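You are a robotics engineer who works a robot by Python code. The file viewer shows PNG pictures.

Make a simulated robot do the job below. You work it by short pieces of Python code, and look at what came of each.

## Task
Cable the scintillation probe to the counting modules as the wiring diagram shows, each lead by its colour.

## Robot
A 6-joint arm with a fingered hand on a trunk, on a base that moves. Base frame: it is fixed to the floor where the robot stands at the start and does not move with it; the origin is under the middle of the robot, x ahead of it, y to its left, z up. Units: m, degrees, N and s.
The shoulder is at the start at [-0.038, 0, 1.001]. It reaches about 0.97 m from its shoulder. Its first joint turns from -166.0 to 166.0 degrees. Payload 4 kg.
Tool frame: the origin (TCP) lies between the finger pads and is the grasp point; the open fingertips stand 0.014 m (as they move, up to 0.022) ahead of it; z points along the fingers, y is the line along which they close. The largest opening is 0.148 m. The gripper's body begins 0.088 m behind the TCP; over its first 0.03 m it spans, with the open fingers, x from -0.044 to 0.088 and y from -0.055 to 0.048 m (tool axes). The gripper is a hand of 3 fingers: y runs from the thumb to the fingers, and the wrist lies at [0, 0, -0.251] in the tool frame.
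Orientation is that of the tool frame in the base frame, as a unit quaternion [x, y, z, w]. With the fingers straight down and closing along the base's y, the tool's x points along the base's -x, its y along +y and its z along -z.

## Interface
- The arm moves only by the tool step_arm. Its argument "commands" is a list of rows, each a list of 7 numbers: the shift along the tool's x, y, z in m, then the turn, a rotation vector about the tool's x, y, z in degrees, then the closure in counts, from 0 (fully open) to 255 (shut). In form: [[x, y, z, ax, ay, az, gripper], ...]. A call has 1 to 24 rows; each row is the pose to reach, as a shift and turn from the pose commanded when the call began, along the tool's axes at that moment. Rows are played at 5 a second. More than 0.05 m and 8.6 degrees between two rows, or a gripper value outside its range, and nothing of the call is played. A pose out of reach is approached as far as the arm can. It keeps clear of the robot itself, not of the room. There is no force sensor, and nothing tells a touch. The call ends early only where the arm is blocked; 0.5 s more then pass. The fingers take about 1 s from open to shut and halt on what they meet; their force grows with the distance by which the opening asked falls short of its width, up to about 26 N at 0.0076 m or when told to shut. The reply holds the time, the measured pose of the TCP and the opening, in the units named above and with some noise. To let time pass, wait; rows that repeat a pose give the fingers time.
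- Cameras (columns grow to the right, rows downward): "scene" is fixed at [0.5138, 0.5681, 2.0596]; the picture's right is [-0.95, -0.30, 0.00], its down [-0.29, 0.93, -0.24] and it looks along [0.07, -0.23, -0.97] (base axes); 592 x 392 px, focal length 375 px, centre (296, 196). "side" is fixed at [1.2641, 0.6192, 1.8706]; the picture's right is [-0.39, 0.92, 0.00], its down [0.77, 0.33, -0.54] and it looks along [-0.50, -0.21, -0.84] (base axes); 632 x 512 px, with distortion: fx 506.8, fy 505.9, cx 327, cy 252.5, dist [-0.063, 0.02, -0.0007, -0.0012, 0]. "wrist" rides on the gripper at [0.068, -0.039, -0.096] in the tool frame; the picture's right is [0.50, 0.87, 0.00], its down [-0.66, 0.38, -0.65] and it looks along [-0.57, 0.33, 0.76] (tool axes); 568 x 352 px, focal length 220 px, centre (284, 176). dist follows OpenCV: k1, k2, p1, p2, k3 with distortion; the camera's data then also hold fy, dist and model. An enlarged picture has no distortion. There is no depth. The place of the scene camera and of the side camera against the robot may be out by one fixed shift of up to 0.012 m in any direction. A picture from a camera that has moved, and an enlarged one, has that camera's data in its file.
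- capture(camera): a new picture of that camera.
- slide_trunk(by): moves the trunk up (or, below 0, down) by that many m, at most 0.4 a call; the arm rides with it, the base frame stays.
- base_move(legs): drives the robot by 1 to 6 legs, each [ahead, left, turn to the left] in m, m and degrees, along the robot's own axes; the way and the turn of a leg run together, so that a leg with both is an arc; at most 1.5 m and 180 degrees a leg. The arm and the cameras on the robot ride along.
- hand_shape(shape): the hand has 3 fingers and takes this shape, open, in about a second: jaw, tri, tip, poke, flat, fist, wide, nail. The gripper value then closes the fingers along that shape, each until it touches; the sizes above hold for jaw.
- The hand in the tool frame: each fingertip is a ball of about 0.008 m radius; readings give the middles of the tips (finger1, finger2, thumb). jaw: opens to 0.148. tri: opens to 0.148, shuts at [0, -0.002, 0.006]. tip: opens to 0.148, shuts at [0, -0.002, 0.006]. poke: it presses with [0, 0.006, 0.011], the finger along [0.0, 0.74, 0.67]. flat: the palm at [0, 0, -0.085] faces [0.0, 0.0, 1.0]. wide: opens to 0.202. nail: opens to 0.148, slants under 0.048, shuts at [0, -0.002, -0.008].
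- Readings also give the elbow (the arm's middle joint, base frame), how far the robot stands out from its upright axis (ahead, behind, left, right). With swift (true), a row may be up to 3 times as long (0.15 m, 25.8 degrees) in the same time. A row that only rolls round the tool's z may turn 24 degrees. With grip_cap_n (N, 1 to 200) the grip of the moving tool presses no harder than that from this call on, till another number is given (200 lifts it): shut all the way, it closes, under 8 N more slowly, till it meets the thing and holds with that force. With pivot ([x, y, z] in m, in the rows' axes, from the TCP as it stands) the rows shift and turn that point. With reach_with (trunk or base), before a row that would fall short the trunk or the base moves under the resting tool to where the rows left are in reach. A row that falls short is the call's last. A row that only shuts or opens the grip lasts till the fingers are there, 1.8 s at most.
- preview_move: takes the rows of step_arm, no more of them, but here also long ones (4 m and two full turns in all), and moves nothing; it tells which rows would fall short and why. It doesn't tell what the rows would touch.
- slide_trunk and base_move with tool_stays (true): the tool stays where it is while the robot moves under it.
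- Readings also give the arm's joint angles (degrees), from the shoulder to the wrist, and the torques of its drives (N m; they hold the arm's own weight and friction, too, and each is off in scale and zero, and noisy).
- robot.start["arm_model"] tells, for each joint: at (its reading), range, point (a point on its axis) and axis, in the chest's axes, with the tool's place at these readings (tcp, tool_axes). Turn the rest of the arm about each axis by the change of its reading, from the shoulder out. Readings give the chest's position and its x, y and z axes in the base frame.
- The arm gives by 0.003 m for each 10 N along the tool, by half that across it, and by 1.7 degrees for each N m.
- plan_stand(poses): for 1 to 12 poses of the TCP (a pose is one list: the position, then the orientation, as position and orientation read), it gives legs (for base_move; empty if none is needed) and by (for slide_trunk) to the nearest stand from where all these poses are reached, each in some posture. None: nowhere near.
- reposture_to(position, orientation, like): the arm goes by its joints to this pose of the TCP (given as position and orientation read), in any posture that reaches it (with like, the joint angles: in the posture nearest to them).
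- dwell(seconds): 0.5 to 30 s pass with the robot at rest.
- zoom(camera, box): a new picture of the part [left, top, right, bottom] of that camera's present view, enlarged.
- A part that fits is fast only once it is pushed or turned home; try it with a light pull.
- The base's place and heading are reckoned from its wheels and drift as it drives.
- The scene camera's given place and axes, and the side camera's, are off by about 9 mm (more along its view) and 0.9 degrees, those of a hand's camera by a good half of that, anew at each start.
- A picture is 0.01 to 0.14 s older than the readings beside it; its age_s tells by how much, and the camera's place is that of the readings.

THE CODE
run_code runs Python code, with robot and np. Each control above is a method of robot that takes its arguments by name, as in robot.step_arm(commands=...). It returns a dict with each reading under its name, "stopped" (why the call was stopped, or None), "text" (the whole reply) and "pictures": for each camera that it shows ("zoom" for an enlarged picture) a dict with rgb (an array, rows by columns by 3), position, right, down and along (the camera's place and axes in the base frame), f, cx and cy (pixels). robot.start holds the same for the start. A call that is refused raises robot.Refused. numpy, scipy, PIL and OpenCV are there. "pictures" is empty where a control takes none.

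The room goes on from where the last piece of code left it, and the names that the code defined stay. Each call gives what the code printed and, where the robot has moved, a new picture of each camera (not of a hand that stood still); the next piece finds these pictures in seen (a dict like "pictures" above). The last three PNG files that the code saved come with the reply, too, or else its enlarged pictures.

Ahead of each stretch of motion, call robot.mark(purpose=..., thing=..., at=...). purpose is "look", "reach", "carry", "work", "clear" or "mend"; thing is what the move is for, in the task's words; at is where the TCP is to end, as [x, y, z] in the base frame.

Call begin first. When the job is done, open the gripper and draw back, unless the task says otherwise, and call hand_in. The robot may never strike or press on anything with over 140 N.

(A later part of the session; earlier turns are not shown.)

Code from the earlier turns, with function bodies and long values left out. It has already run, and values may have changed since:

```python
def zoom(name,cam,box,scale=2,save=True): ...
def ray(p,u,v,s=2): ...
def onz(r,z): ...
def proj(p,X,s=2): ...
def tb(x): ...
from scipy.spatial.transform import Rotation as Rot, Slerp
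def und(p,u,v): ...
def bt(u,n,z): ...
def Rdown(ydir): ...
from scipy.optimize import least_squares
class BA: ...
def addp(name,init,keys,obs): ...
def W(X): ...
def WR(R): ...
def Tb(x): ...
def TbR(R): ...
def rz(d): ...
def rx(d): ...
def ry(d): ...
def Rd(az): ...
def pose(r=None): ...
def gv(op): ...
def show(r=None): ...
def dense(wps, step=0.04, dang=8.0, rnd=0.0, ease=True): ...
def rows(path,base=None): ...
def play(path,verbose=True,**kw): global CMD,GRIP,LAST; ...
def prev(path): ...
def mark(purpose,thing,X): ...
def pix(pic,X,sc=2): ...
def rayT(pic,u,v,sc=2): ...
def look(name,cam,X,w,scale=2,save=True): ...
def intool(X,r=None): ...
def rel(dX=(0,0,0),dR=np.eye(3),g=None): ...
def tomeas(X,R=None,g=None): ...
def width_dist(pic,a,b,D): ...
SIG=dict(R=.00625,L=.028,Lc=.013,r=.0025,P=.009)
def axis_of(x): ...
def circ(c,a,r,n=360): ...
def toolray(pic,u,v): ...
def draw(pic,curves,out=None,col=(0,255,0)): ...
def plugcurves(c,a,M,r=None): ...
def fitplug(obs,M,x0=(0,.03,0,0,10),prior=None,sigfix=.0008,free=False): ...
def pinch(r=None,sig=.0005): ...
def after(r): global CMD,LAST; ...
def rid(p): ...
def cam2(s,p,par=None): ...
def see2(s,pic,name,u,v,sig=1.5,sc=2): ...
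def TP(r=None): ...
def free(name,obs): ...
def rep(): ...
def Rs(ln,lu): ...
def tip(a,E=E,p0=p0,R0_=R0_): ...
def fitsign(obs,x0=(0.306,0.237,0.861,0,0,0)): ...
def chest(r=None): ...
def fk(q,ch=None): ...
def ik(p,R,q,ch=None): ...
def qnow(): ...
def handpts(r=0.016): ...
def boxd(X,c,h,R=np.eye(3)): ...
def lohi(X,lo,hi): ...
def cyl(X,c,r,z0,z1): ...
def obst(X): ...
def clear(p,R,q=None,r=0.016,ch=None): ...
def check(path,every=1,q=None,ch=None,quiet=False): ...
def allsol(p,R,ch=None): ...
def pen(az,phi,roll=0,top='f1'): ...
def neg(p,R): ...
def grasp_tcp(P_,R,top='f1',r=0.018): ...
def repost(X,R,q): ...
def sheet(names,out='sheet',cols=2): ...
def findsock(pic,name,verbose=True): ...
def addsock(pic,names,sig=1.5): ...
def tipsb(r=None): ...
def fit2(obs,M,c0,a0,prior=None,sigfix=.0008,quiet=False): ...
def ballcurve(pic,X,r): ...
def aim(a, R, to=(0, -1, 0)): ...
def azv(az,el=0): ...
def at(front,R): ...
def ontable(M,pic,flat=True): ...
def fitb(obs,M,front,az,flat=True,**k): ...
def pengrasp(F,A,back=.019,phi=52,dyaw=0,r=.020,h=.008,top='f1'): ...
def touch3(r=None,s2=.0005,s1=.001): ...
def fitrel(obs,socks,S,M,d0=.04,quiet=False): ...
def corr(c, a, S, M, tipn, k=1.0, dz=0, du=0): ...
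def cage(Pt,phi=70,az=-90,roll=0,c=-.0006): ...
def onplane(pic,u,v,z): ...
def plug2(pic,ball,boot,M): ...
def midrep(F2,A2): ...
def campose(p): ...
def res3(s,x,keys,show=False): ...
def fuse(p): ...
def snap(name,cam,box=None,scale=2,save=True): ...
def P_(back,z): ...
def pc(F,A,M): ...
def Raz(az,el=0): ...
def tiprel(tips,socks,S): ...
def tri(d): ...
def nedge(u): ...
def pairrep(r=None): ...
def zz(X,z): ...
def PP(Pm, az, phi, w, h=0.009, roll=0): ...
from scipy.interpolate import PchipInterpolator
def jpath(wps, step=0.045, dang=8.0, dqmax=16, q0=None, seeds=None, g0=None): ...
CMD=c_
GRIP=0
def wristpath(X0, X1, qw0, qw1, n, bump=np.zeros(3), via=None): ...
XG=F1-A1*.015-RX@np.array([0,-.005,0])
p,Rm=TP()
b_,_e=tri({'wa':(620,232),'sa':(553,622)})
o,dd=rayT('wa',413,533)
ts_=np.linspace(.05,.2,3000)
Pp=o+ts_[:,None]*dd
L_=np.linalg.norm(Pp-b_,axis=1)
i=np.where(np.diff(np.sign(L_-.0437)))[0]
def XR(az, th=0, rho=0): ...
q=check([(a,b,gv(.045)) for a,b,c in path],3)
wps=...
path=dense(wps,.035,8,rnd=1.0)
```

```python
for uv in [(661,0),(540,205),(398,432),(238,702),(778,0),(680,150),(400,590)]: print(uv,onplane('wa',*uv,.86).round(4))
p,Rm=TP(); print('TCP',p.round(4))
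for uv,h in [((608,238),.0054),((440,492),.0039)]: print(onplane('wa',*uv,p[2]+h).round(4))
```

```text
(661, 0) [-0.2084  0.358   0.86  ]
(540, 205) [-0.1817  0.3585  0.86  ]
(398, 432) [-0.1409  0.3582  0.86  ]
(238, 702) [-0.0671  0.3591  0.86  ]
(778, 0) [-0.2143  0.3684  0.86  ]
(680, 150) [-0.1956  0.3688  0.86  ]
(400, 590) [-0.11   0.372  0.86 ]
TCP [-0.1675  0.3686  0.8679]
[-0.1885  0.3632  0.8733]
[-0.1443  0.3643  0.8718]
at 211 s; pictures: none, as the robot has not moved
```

```python
CT=np.array([0,0,-.008])
def sing(az,C,q):
    def f(x):
        R=XR(az,x[0],x[1]); X=C-R@CT; qq=q.copy(); Wr=X-R[:,2]*.251; ch=chest()
        for it in range(20):
            P_,R_,pts,ax=fk(qq,ch); J=np.cross(ax[:3],pts[4]-pts[:3]).T; qq[:3]+=np.degrees(np.linalg.solve(J,Wr-pts[4]))
        P_,R_,pts,ax=fk(qq,ch); return (ax[3]*np.sign(ax[3]@R[:,2])-R[:,2])
    return least_squares(f,[12,12]).x
off=Tb(CMD[0])-TP()[0]; print('off',off)
C0=np.array([-.1675,.3714,.8697]); q=qnow()
ths,rhs=sing(-180,C0+off,q); print(ths,rhs)
seq=[(ths*.35,rhs*.38),(ths*.78,rhs*.82),(ths*1.25,rhs*1.18),(ths*1.25+7.5,rhs*1.3),(ths*1.25+15,rhs*1.25),(39,12),(46,9),(53,6),(58,4),(60,3)]
path=[]
R=XR(-180); path+=[(C0+off+[0,-.001,.002]-R@CT,R,255),(C0+off-R@CT,R,255),(C0+off-R@CT,R,gv(.024))]
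for i,(th,rho) in enumerate(seq):
    R=XR(-180,th,rho); C=C0+[0,0,-.0012*th/60-.002*np.sin(np.radians(rho))/.25]; path.append((C+off-R@CT,R,gv(.024) if th<35 else gv(.0205)))
q_=q.copy(); prev=(Tb(CMD[0]),TbR(CMD[1]))
for X_,R_,g_ in path:
    sl=Slerp([0,1],Rot.from_matrix([prev[1],R_]))
    q2,e=ik(X_,R_,q_); r_=.020 if g_<gv(.022) else .018
    T=X_-off+np.array([[.866*r_,.5*r_,-.008],[-.866*r_,.5*r_,-.008],[0,-r_,-.008]])@R_.T
    print(q2.round(0),'%.1f'%np.degrees(Rot.from_matrix(prev[1].T@R_).magnitude()),'f2',((T[1,1:]-[.3696,.86])*1e3).round(1),'th',((T[2,1:]-[.3696,.86])*1e3).round(1),'f1',((T[0,1:]-[.3696,.86])*1e3).round(1)); q_=q2; prev=(X_,R_)
print(robot.preview_move(commands=rows(path))['text'])
```

```text
off [-0.0005  0.0004  0.0031]
17.118113740949838 8.954376070098334
[ 54.  40. 106.   9.  31. 120.] 0.0 f2 [ 9.8 11.7] th [-17.2  11.7] f1 [ 9.8 11.7]
[ 54.  40. 106.   9.  30. 120.] 0.0 f2 [10.8  9.7] th [-16.2   9.7] f1 [10.8  9.7]
[ 54.  40. 106.   9.  30. 120.] 0.0 f2 [11.8  9.7] th [-18.2   9.7] f1 [11.8  9.7]
[ 53.  38. 112.  10.  20. 119.] 6.9 f2 [11.7  6.7] th [-18.2  10.3] f1 [11.9 10.3]
[ 52.  36. 119.  14.   6. 116.] 8.3 f2 [11.2  3.2] th [-18.  11.] f1 [12.2 11.1]
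[ 50.  36. 125.  17.  -8. 116.] 8.7 f2 [10.5 -0.2] th [-17.9  11.5] f1 [12.8 12.2]
[ 48.  37. 129.  25. -19. 112.] 7.6 f2 [ 9.9 -2.7] th [-17.8  11.5] f1 [13.3 13.7]
[ 44.  39. 131.  33. -30. 108.] 7.5 f2 [ 8.8 -3.4] th [-15.9  10.9] f1 [12.4 14.7]
[ 43.  40. 132.  33. -34. 110.] 2.7 f2 [ 8.6 -4.2] th [-15.8  11. ] f1 [12.6 15. ]
[ 39.  42. 131.  43. -43. 104.] 7.6 f2 [ 8.9 -5. ] th [-16.   10.3] f1 [12.4 17.2]
[ 35.  46. 131.  49. -51. 101.] 7.6 f2 [ 9.4 -5.5] th [-16.1   9.7] f1 [12.1 19.2]
[ 33.  48. 130.  53. -57.  99.] 5.4 f2 [ 9.9 -5.8] th [-16.2   9.2] f1 [11.7 20.5]
[ 32.  49. 129.  55. -59.  99.] 2.2 f2 [10.1 -5.9] th [-16.2   9. ] f1 [11.5 21.1]
every row is in reach
fingertips at the last pose, as now bent (base frame): [[0.343, 0.457, 0.877], [0.351, 0.46, 0.861], [0.353, 0.436, 0.87]]
at 211 s; pictures: scene, wrist, side
```

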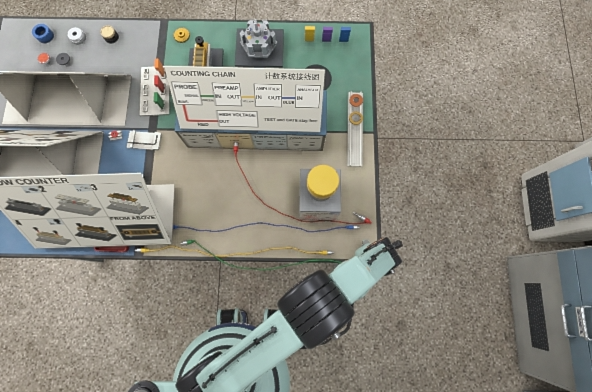

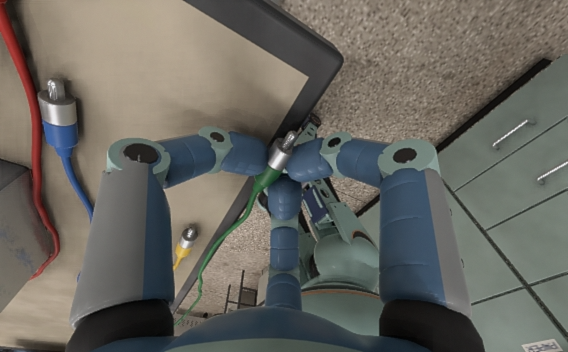

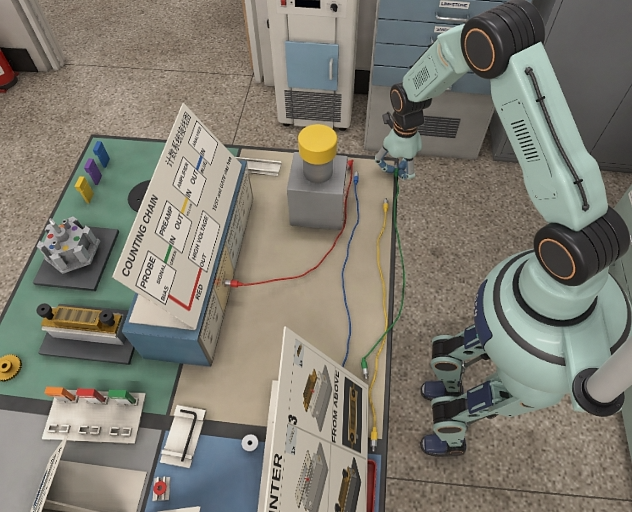

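```python
rf=PchipInterpolator([0,ths,30,45,60],[0,rhs,12,9,3])
R=XR(-180); path=[(C0+off+[0,-.001,.002]-R@CT,R,255),(C0+off-R@CT,R,255),(C0+off-R@CT,R,gv(.024))]
for th in [2,5.5,10,ths-2.4,ths+2.4,24,28.5,33,37.5,42,46.5,51,55,58.3,60]:
    rho=float(rf(th)); R=XR(-180,th,rho); C=C0+[.0045*th/60,0,-.0012*th/60-.002*np.sin(np.radians(rho))/.25]; path.append((C+off-R@CT,R,gv(.024) if th<40 else gv(.0205)))
mark('work','green lead',path[-1][0])
play(path); pairrep(); T=tipsb(); print(((T-[-.1675,.3696,.86])*1e3).round(1))
_=snap('wa','wrist',[164,86,404,235]); _=look('ca','scene',[-.15,.358,.87],70)
```

```text
t 215.4 stopped None TCP [-0.1691  0.3708  0.8645] z [-0.8639 -0.0277 -0.5029] yaz 90.1 w 0.0182
  cmd-meas mm [-1.3299  0.8658  2.6491] deg [-0.0228  0.2388 -0.1174]
  tips [[0.0132, 0.0073, -0.0079], [-0.0146, 0.0097, -0.0085], [-0.0001, -0.016, -0.0083]] q [31.1, 49.7, 0.0, 129.2, 55.2, -59.3, 99.0] tau [0.21, -20.91, -0.38, -1.33, 0.36, -0.69, 0.13]
h [19.5 -4.3  9.4] pair dist 29.5 r [15.1 17.5 16. ] z [-7.9 -8.5 -8.3] w 0.0182
[[ -1.4   9.3  19.5]
 [ 13.1  10.4  -4.3]
 [  5.7 -14.6   9.4]]
at 215 s; pictures: scene, wrist, side, wa.png, ca.png
```

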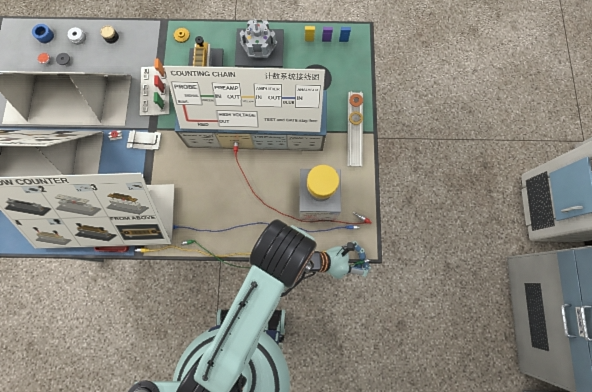

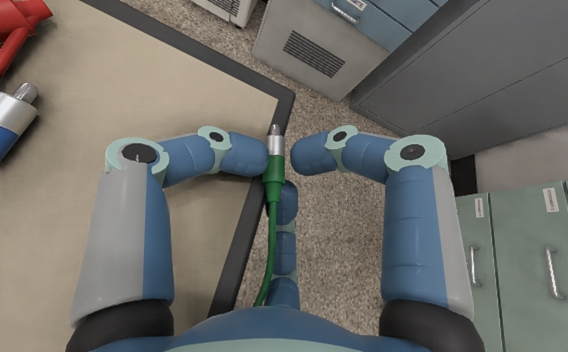

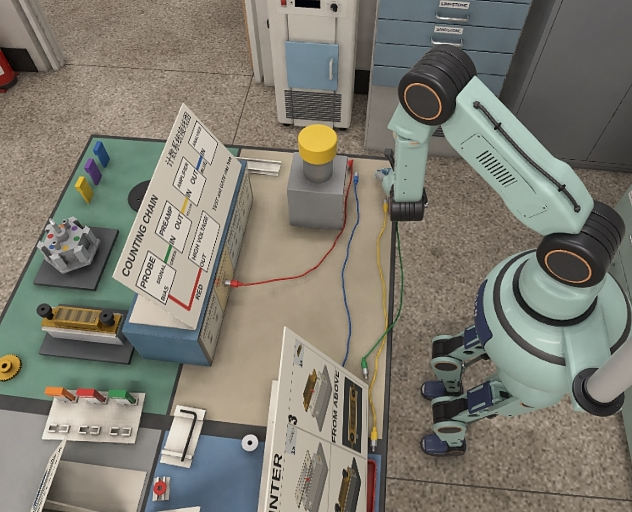

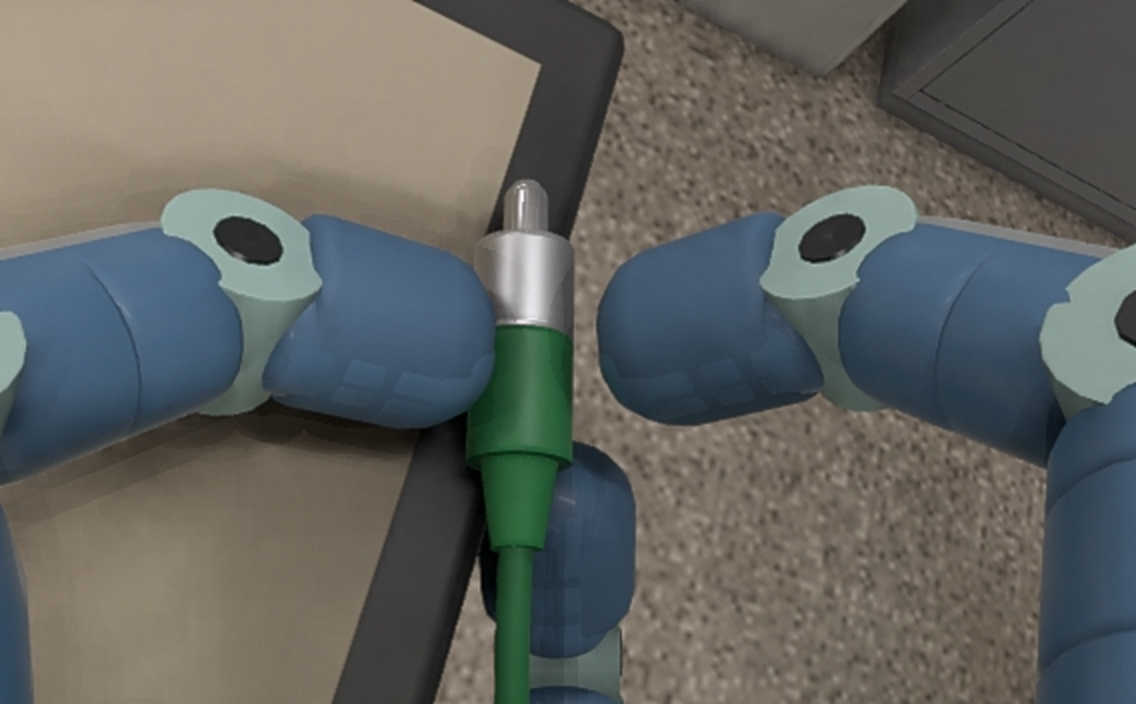

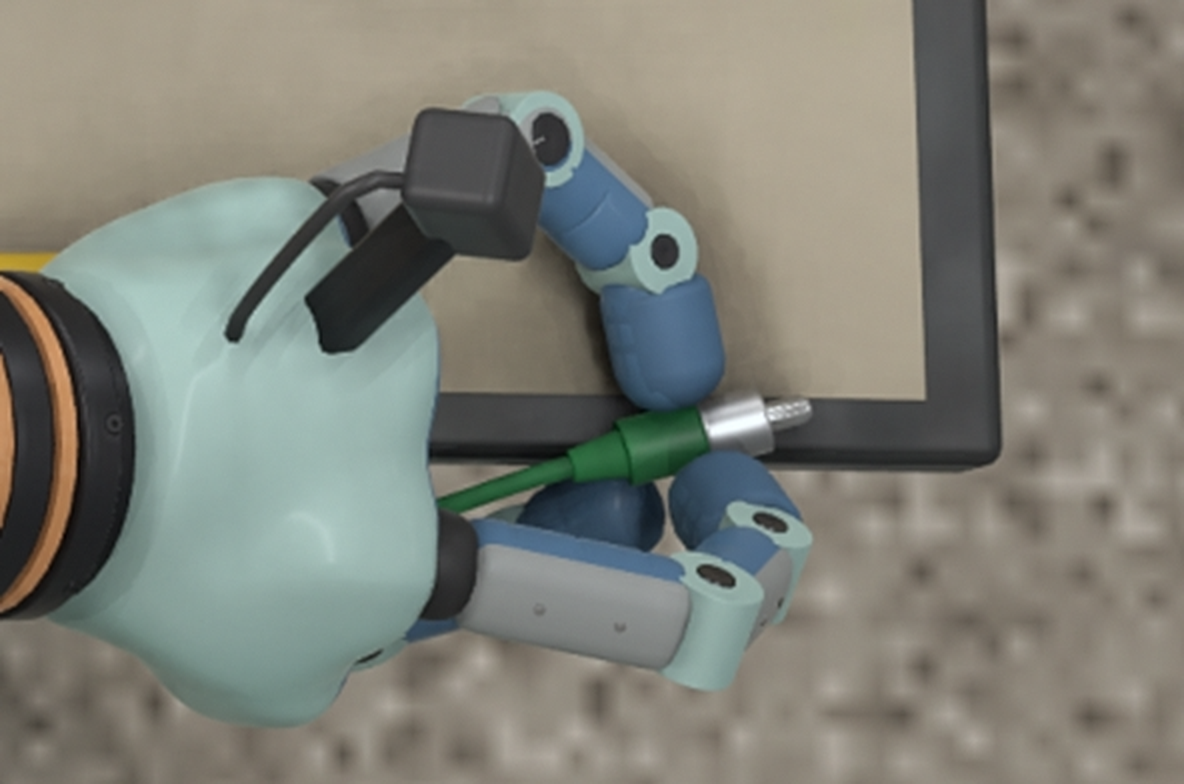

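```python
def plug3(balls,boots,M=SIG):
    b,e1=tri(balls); e,e2=tri(boots); a=(b-e)/np.linalg.norm(b-e); Fr=(b-a*(M['P']-M['r'])+e+a*(M['L']+.0102))/2
    p,R=TP(); print('front',Fr.round(4),'az %.1f el %.1f len %.1f'%(np.degrees(np.arctan2(a[1],a[0])),np.degrees(np.arcsin(a[2])),1e3*np.linalg.norm(b-e)),'err',e1,e2,'| tool',(R.T@(Fr-p)*1e3).round(1),(R.T@a).round(3),'off z %.0f'%np.degrees(np.arccos((R.T@a)[2])))
    tiprep(Fr,a); return Fr,a
def tiprep(Fr,a):
    lt=np.cross([0,0,1],a); lt/=np.linalg.norm(lt); up=np.cross(a,lt)
    for nm,t in zip(('f1','f2','th'),tipsb()):
        v=t-Fr; print('  ',nm,'along %.1f dist %.1f angle %.0f'%(v@a*1e3,1e3*np.hypot(v@lt,v@up),np.degrees(np.arctan2(v@up,v@lt))))
F3,A3=plug3({'wa':(526,200),'ca':(799,410)},{'wa':(517,538),'ca':(573,466)})
```

```text
front [-0.1826  0.3623  0.8646] az -165.5 el -2.2 len 43.7 err [np.float64(0.6), np.float64(0.6)] [np.float64(0.2), np.float64(0.2)] | tool [ 7.  -8.7 11.6] [ 0.442 -0.246  0.862] off z 30
   f1 along -18.0 dist 18.7 angle 133
   f2 along -31.4 dist 14.9 angle -134
   th along -18.5 dist 12.6 angle 16
at 215 s; pictures: none, as the robot has not moved
```

```python
p,Rm=TP(); off=Tb(CMD[0])-p; Cm=p+Rm@CT; print(Cm)
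path=[]
for t in (.3,.7,1):
    R=XR(-180+13*t,60+9*t,3+1*t); C=Cm+np.array([-.0042,.0003,.0003])*t; path.append((C+off-R@CT,R,GRIP))
X_,R_,_=path[-1]
path+=[(X_,R_,255),(X_+[0,.002,.003],R_,255),(X_+[0,.003,.009],R_,255),(X_+[0.002,.001,.02],R_,255)]
mark('work','green lead',path[-1][0])
play(path,grip_cap_n=10); pairrep()
_=snap('wa','wrist',[184,96,384,220]); _=look('ca','scene',[-.16,.365,.885],70)
```

```text
[-0.1622  0.3712  0.868 ]
t 217.9 stopped None TCP [-0.172   0.3705  0.886 ] z [-0.9016 -0.2353 -0.3629] yaz 103.0 w 0.0103
  cmd-meas mm [-0.9458  0.7561  2.6126] deg [ 0.1489  0.3821 -0.0007]
  tips [[0.0075, 0.0047, -0.0096], [-0.0097, 0.0069, -0.0095], [-0.0001, -0.0143, -0.0088]] q [34.8, 52.8, 0.0, 135.6, 37.9, -76.8, 105.9] tau [0.07, -20.09, -0.35, -0.97, 0.5, -0.77, 0.12]
h [36.1 19.9 30.2] pair dist 23.3 r [ 8.9 11.9 14.3] z [-9.6 -9.5 -8.8] w 0.0103
at 218 s; pictures: scene, wrist, side, wa.png, ca.png
```

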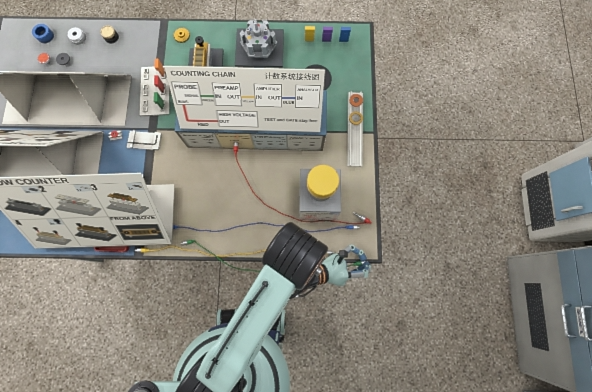

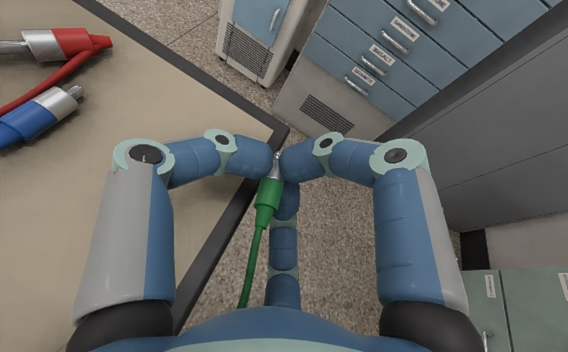

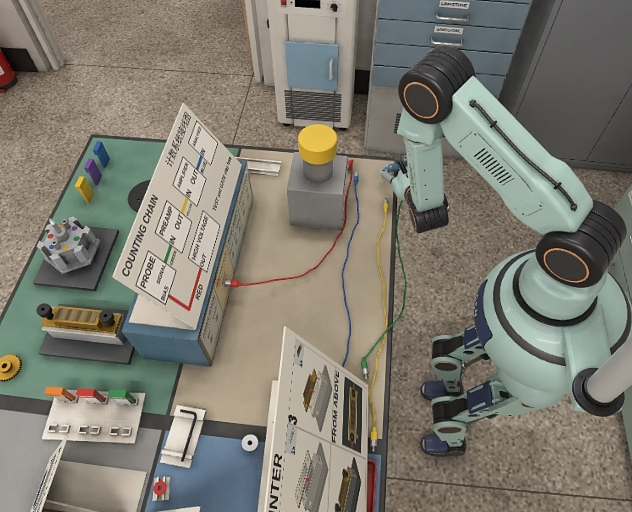

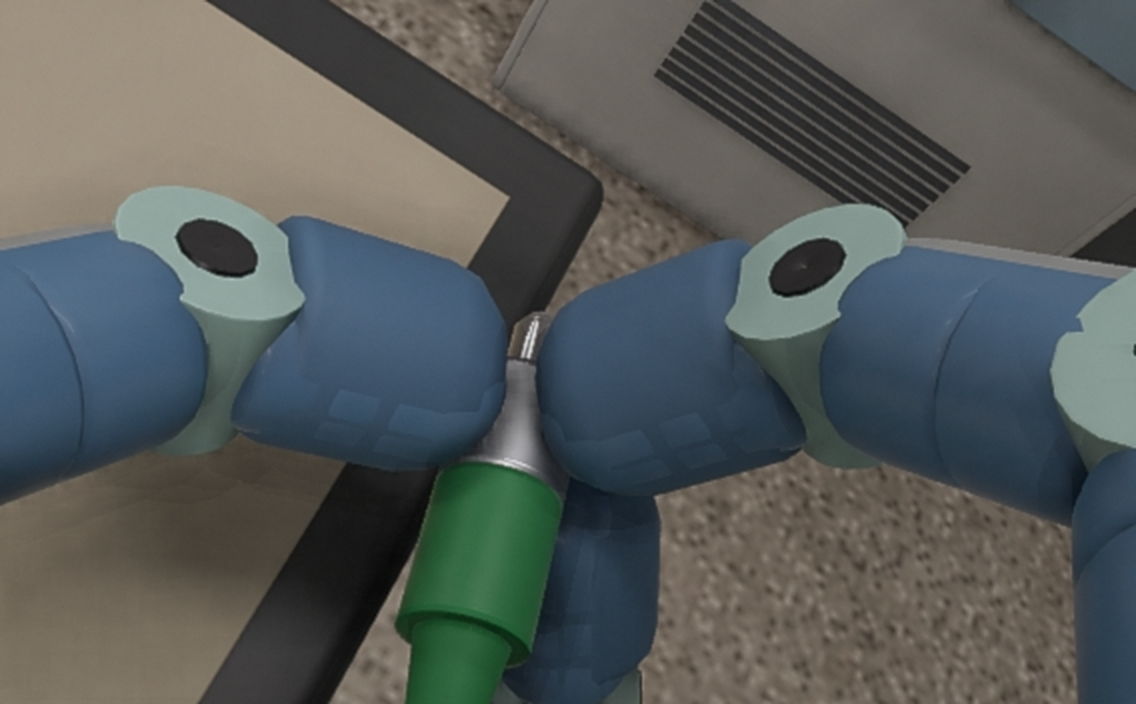

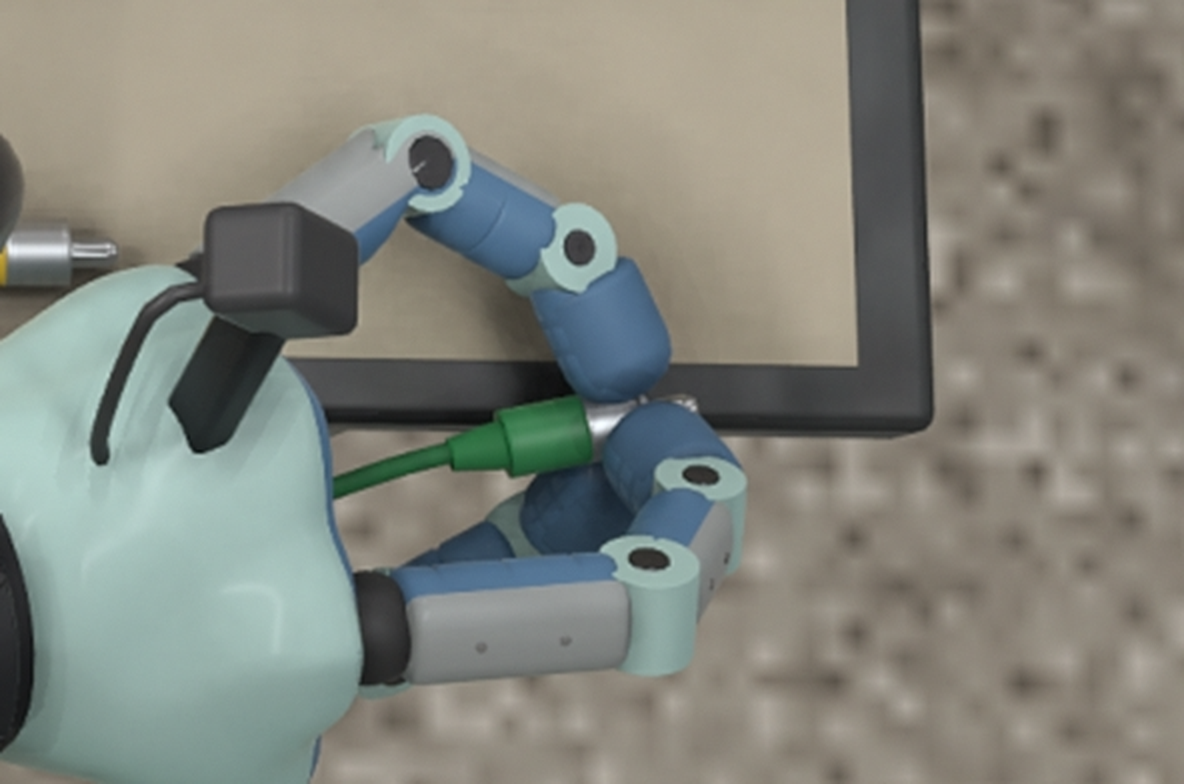

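```python
p,Rm=TP()
obs=[('wa','body',423,540),('wa','body',553,545),('wa','body',403,610),('wa','body',539,625),('wa','col',500,464),('wa','rear',465,612),('wa','tip',532,312),('wa','pin',512,340),
     ('ca','body',540,403),('ca','body',550,472),('ca','tip',697,404),('ca','col',589,432),('ca','rear',506,446)]
PC,PA=fit2(obs,SIG,np.array([0,0,-.003]),[.3,0,.95]); print(np.degrees(np.arccos(PA[2])))
tiprep(p+Rm@PC,Rm@PA)
_=look('sa','side',[.1,.36,.87],330)
```

```text
tool: front [-2.3 -1.9  0.4] axis [ 0.414 -0.019  0.91 ] | bench front [-0.1707  0.3697  0.8837] tip [-0.1792  0.3676  0.8842] az -166.1 el 3.2
 res [-0.6 -0.8  0.1  0.5 -0.7  0.8  0.1 -0.1  0.  -0.4  0.6 -0.3 -0.4  0.3  1.3  0.4]
   f1 along -5.2 dist 14.6 height 12.6
   f2 along -12.3 dist 9.0 height -3.2
   th along -7.2 dist 13.8 height 6.7
24.46272983069571
   f1 along -5.2 dist 14.6 angle 121
   f2 along -12.3 dist 9.0 angle -159
   th along -7.2 dist 13.8 angle 29
at 218 s; pictures: sa.png
```

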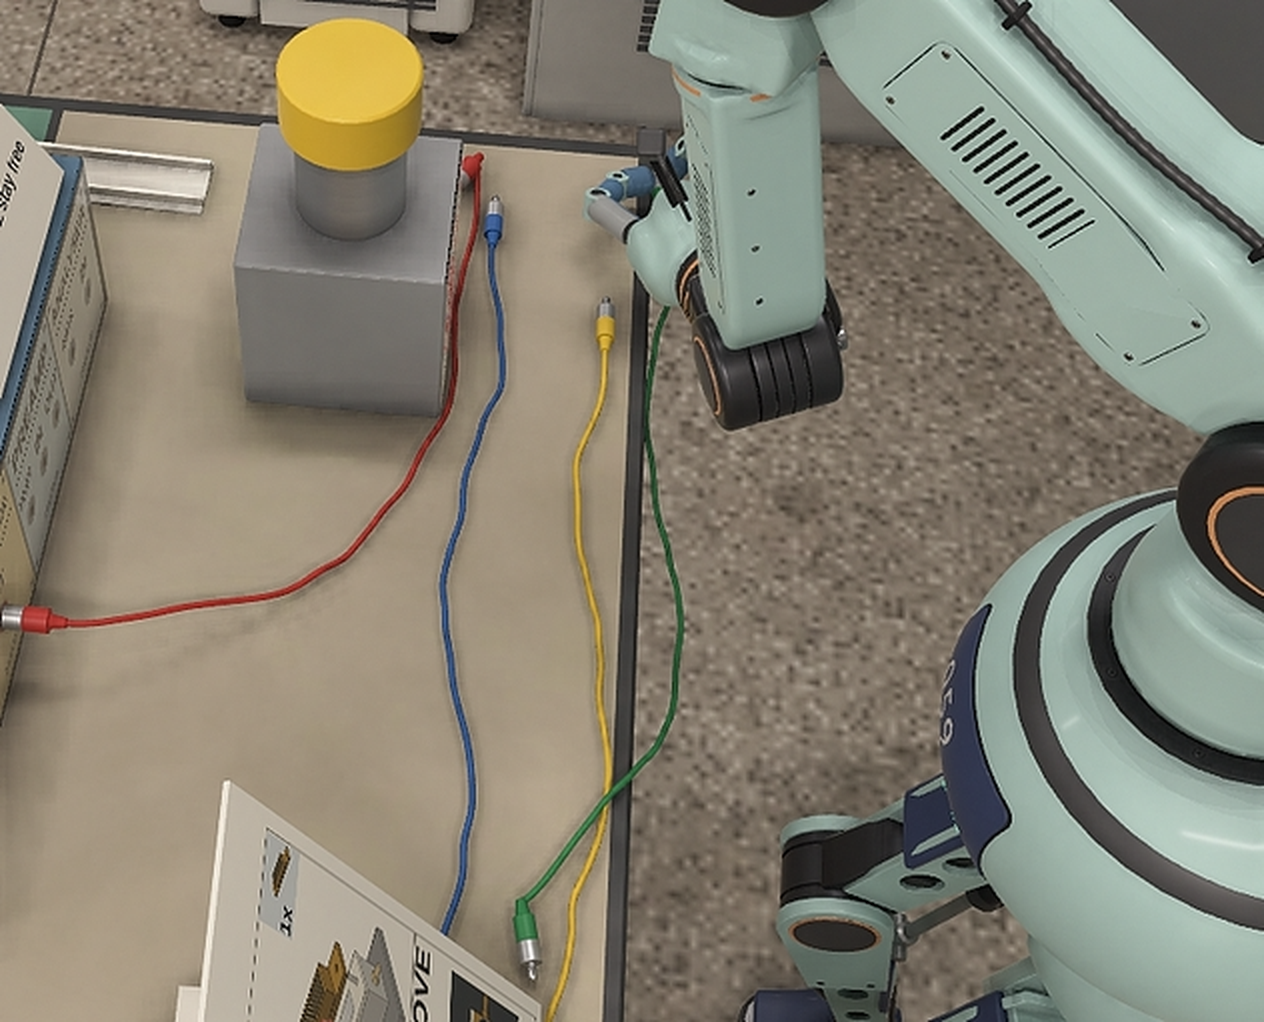

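```python
p,Rm=TP(); off=Tb(CMD[0])-p
def CW(C,R,g): return (np.array(C)+off-R@CT,R,g)
wps=[CW([-.167,.374,.945],XR(-174,60,4),255),CW([-.170,.332,.95],XR(-190,58,4),255),CW([-.172,.335,.90],XR(-192,60,4),255),CW([-.168,.366,.882],XR(-183,61,4),255)]
path=dense(wps,.03,6,rnd=.8); q=check([(a,b,gv(.045)) for a,b,c in path],3)
mark('mend','green lead',path[-1][0])
play(path); pairrep()
_=snap('wa','wrist',[184,96,384,220]); _=look('ca','scene',[-.12,.365,.885],110); _=look('sa','side',[.1,.36,.87],330)
```

```text
0 [-0.173  0.372  0.902] [ 35.  48. 137.  40. -72. 104.] dq 5 
3 [-0.177  0.353  0.946] [ 31.  36. 130.  64. -52.  87.] dq 11 
6 [-0.179  0.341  0.9  ] [ 28.  45. 120.  76. -55.  85.] dq 5 
8 [-0.176  0.366  0.881] [ 31.  48. 128.  60. -59.  97.] dq 5 
rows 9 max dq 11 {'table': (-13, 'f150', 7), 'bin': (249, 'wrist', 5), 'diag': (255, 'wrist', 5), 'probe': (22, 'wrist', 6), 'sign': (340, 'wrist', 7)}
t 220.3 stopped None TCP [-0.1757  0.3628  0.8788] z [-0.8736  0.0093 -0.4866] yaz 87.3 w 0.01
  cmd-meas mm [-0.6628  2.9562  2.0619] deg [-0.1608  0.1944 -0.2671]
  tips [[0.0075, 0.0047, -0.0096], [-0.0101, 0.007, -0.0102], [-0.0001, -0.0143, -0.0088]] q [30.4, 48.4, 0.0, 127.0, 60.3, -58.5, 96.4] tau [0.35, -21.01, -0.25, -1.82, -0.06, -0.67, 0.18]
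h [29.7 14.5 23.9] pair dist 23.6 r [ 8.9 12.3 14.3] z [ -9.6 -10.2  -8.8] w 0.01
at 220 s; pictures: scene, wrist, side, wa.png, ca.png, sa.png
```

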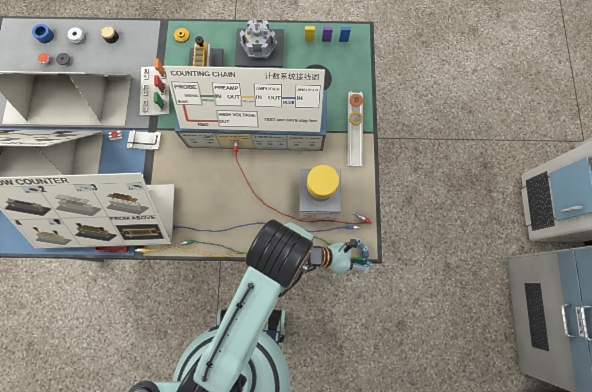

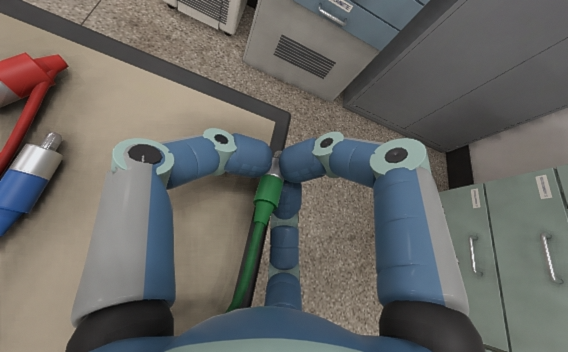

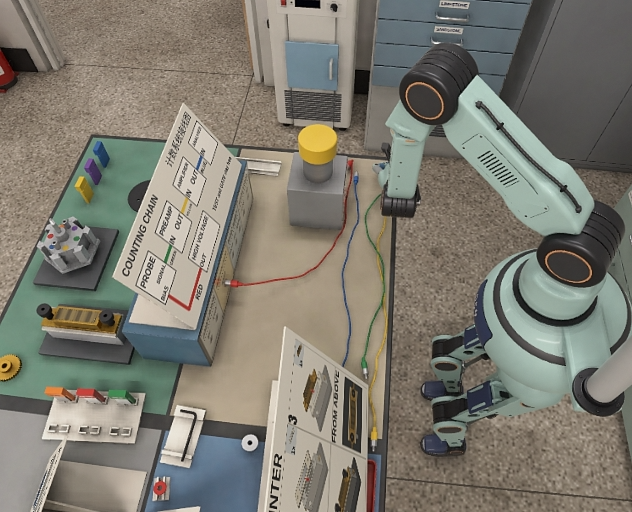

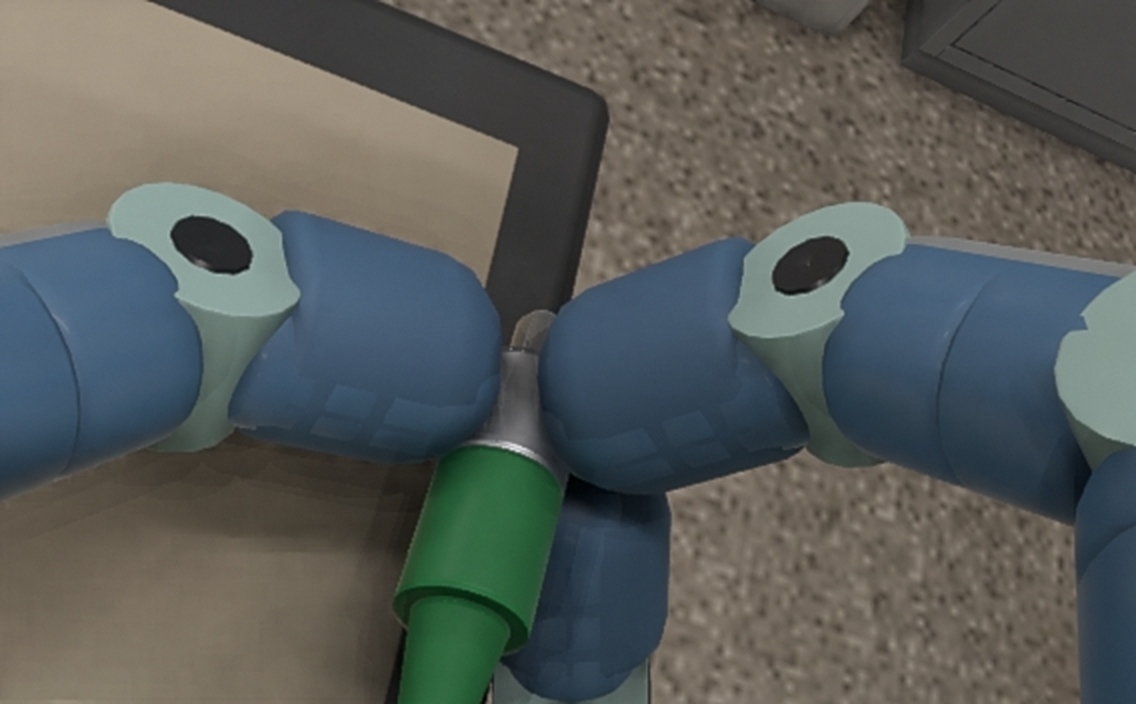

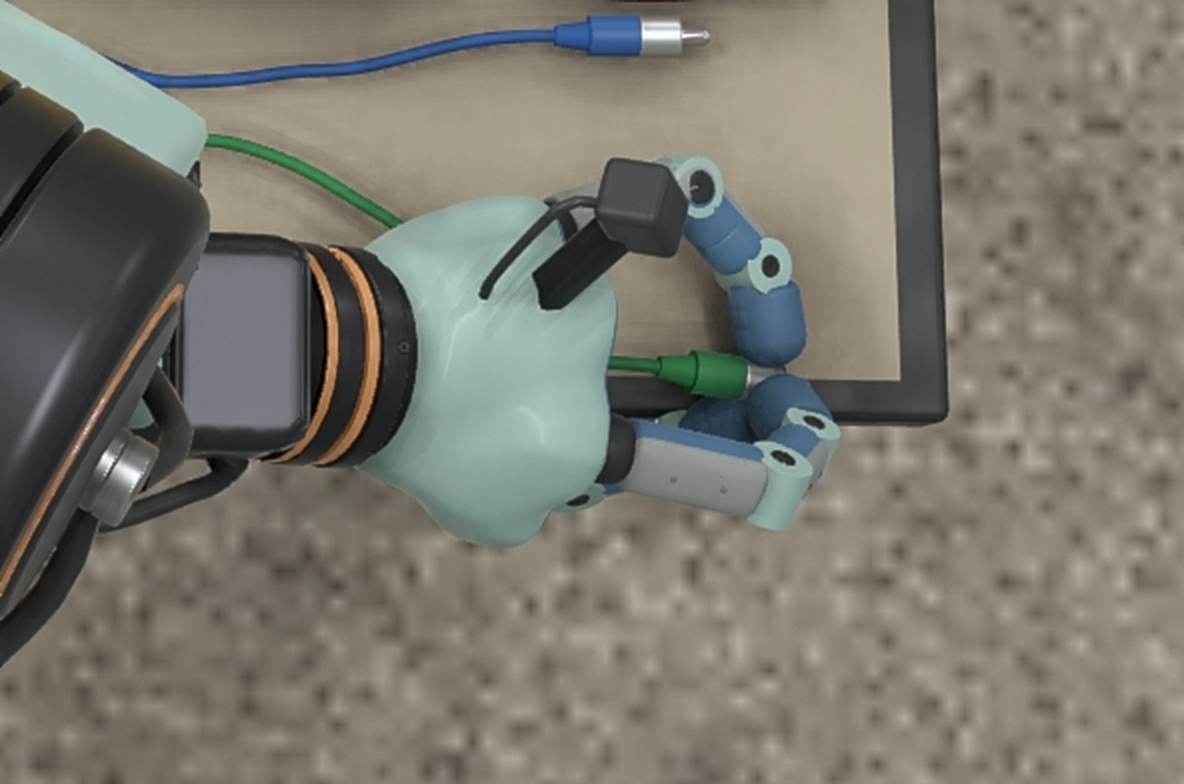

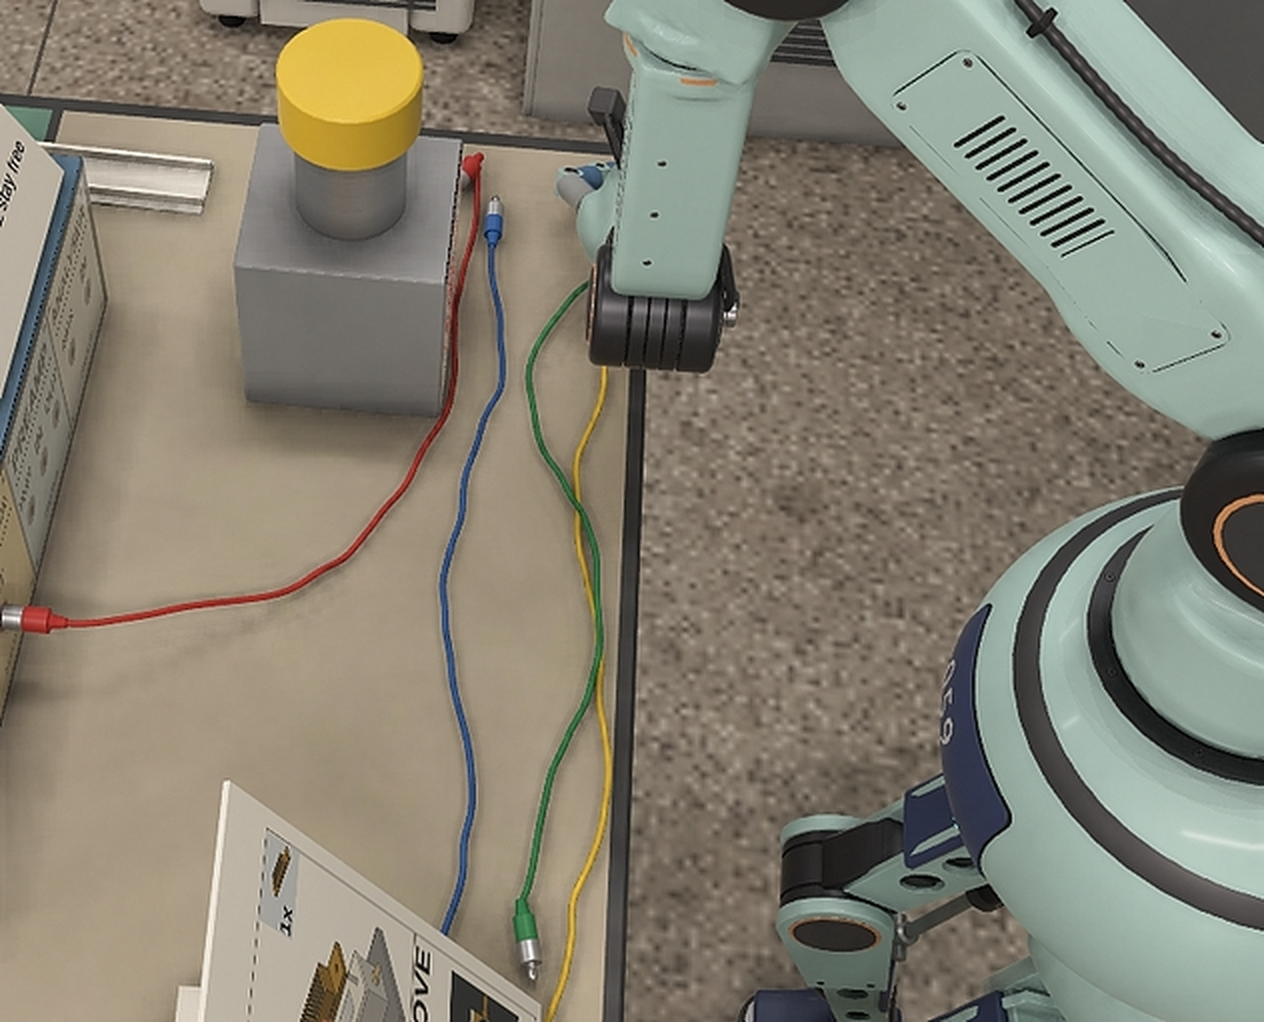

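```python
p,Rm=TP(); off=Tb(CMD[0])-p; off[1]=.0015; R=XR(-183,61,4)
path=[CW([-.1685,.3718,.880],R,255),CW([-.168,.3716,.873],R,255),CW([-.167,.3712,.8688],R,255),CW([-.167,.3712,.8688],R,gv(.0205)),
      CW([-.163,.3705,.8686],R,gv(.0205)),CW([-.158,.3702,.8685],R,gv(.0205)),CW([-.155,.3702,.8685],R,gv(.0205))]
mark('mend','green lead',path[-1][0])
play(path); pairrep(); T=tipsb(); print(((T-[-.1675,.3696,.86])*1e3).round(1))
_=snap('wa','wrist',[164,86,404,235]); _=look('ca','scene',[-.15,.358,.87],70)
```

```text
t 222.5 stopped None TCP [-0.1633  0.3707  0.865 ] z [-0.8746  0.0089 -0.4847] yaz 87.2 w 0.0202
  cmd-meas mm [0.5724 1.1439 2.0712] deg [-0.0256  0.0713 -0.2154]
  tips [[0.0154, 0.0092, -0.0084], [-0.0156, 0.0087, -0.0076], [-0.0003, -0.0177, -0.0083]] q [29.1, 50.5, 0.0, 128.3, 59.8, -60.4, 99.8] tau [-0.1, -21.51, -0.1, -1.22, 0.33, -0.71, 0.16]
h [21.9 -5.5 10. ] pair dist 30.5 r [17.9 17.9 17.7] z [-8.4 -7.6 -8.3] w 0.0202
[[  4.5  11.4  21.9]
 [ 18.7   8.3  -5.5]
 [ 10.7 -16.7  10. ]]
at 222 s; pictures: scene, wrist, side, wa.png, ca.png
```

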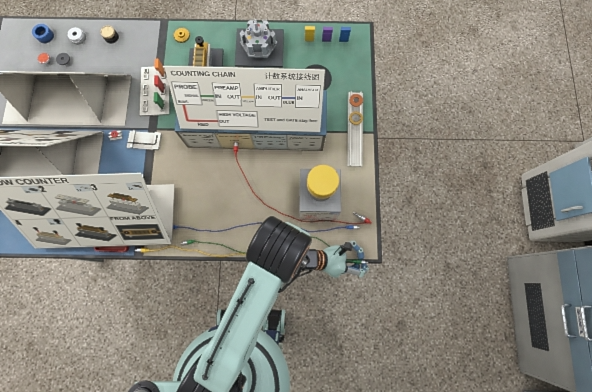

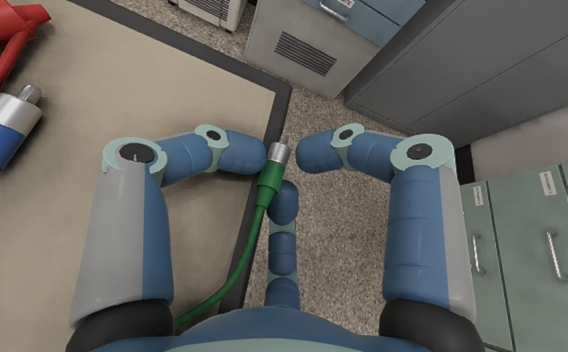

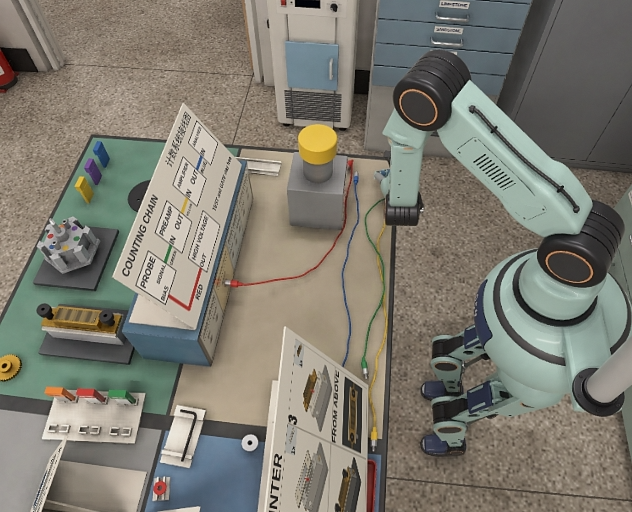

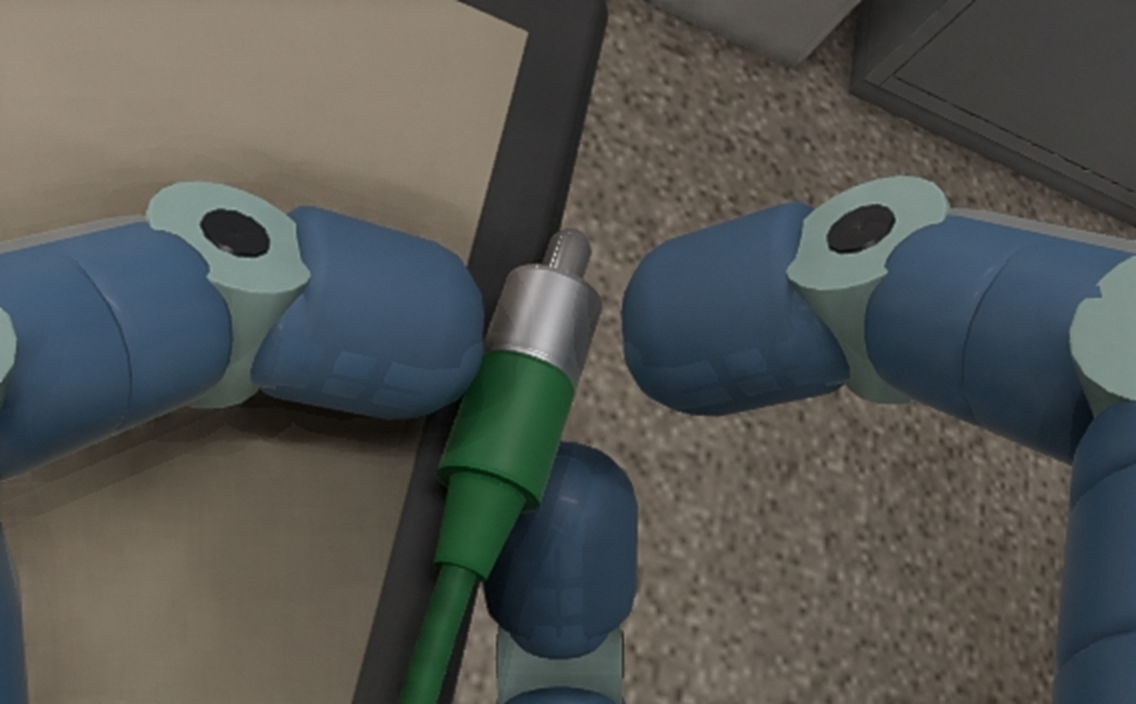

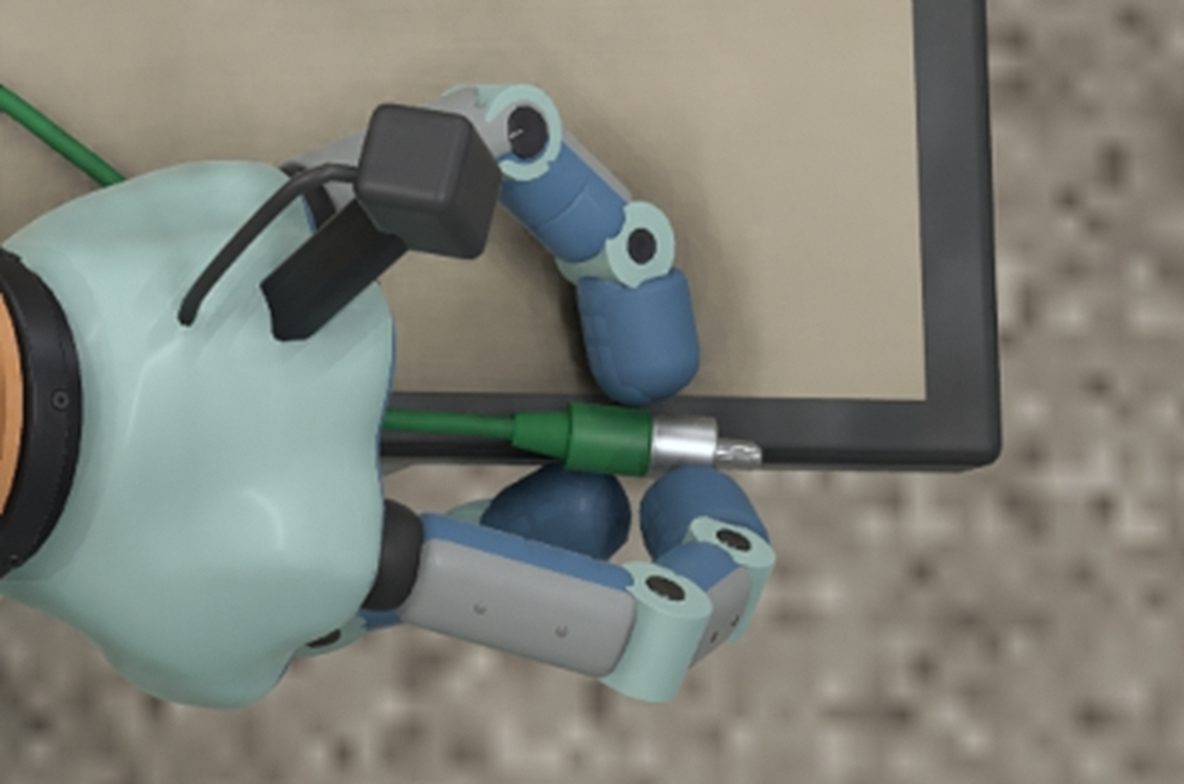

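```python
F3,A3=plug3({'wa':(568,247),'ca':(750,454)},{'wa':(461,565),'ca':(513,430)})
```

```text
front [-0.1729  0.3684  0.8652] az 175.2 el -1.3 len 43.9 err [np.float64(0.5), np.float64(0.5)] [np.float64(0.1), np.float64(0.1)] | tool [ 4.9 -3.2  8.6] [0.467 0.036 0.883] off z 28
   f1 along -9.7 dist 21.5 angle 131
   f2 along -23.5 dist 16.6 angle -137
   th along -17.9 dist 14.2 angle 17
at 222 s; pictures: none, as the robot has not moved
```

```python
p,Rm=TP(); off=Tb(CMD[0])-p; Cm=p+Rm@CT; print(Cm)
R=XR(-183,64,4); C=Cm+[.0025,.0008,0]
path=[CW(C,R,GRIP),CW(C,R,255),CW(C+[0,.002,.003],R,255),CW(C+[0,.003,.009],R,255),CW(C+[.002,.001,.02],R,255)]
mark('mend','green lead',path[-1][0])
play(path,grip_cap_n=10); pairrep()
_=snap('wa','wrist',[184,96,384,220]); _=look('ca','scene',[-.16,.365,.885],70)
```

```text
[-0.1559  0.3711  0.8688]
t 224.2 stopped None TCP [-0.1586  0.3715  0.8848] z [-0.8952  0.0148 -0.4454] yaz 87.2 w 0.0086
  cmd-meas mm [0.1153 2.1894 2.6505] deg [-0.2691  0.5207 -0.2398]
  tips [[0.0094, 0.0048, -0.009], [-0.0109, 0.0067, -0.0082], [0.0004, -0.011, -0.0075]] q [27.6, 48.7, 0.0, 129.9, 62.2, -62.9, 99.1] tau [0.04, -20.31, -0.24, -1.62, 0.36, -0.69, 0.04]
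h [36.9 18.3 29.2] pair dist 21.0 r [10.6 12.8 11. ] z [-9.  -8.2 -7.5] w 0.0086
at 224 s; pictures: scene, wrist, side, wa.png, ca.png
```

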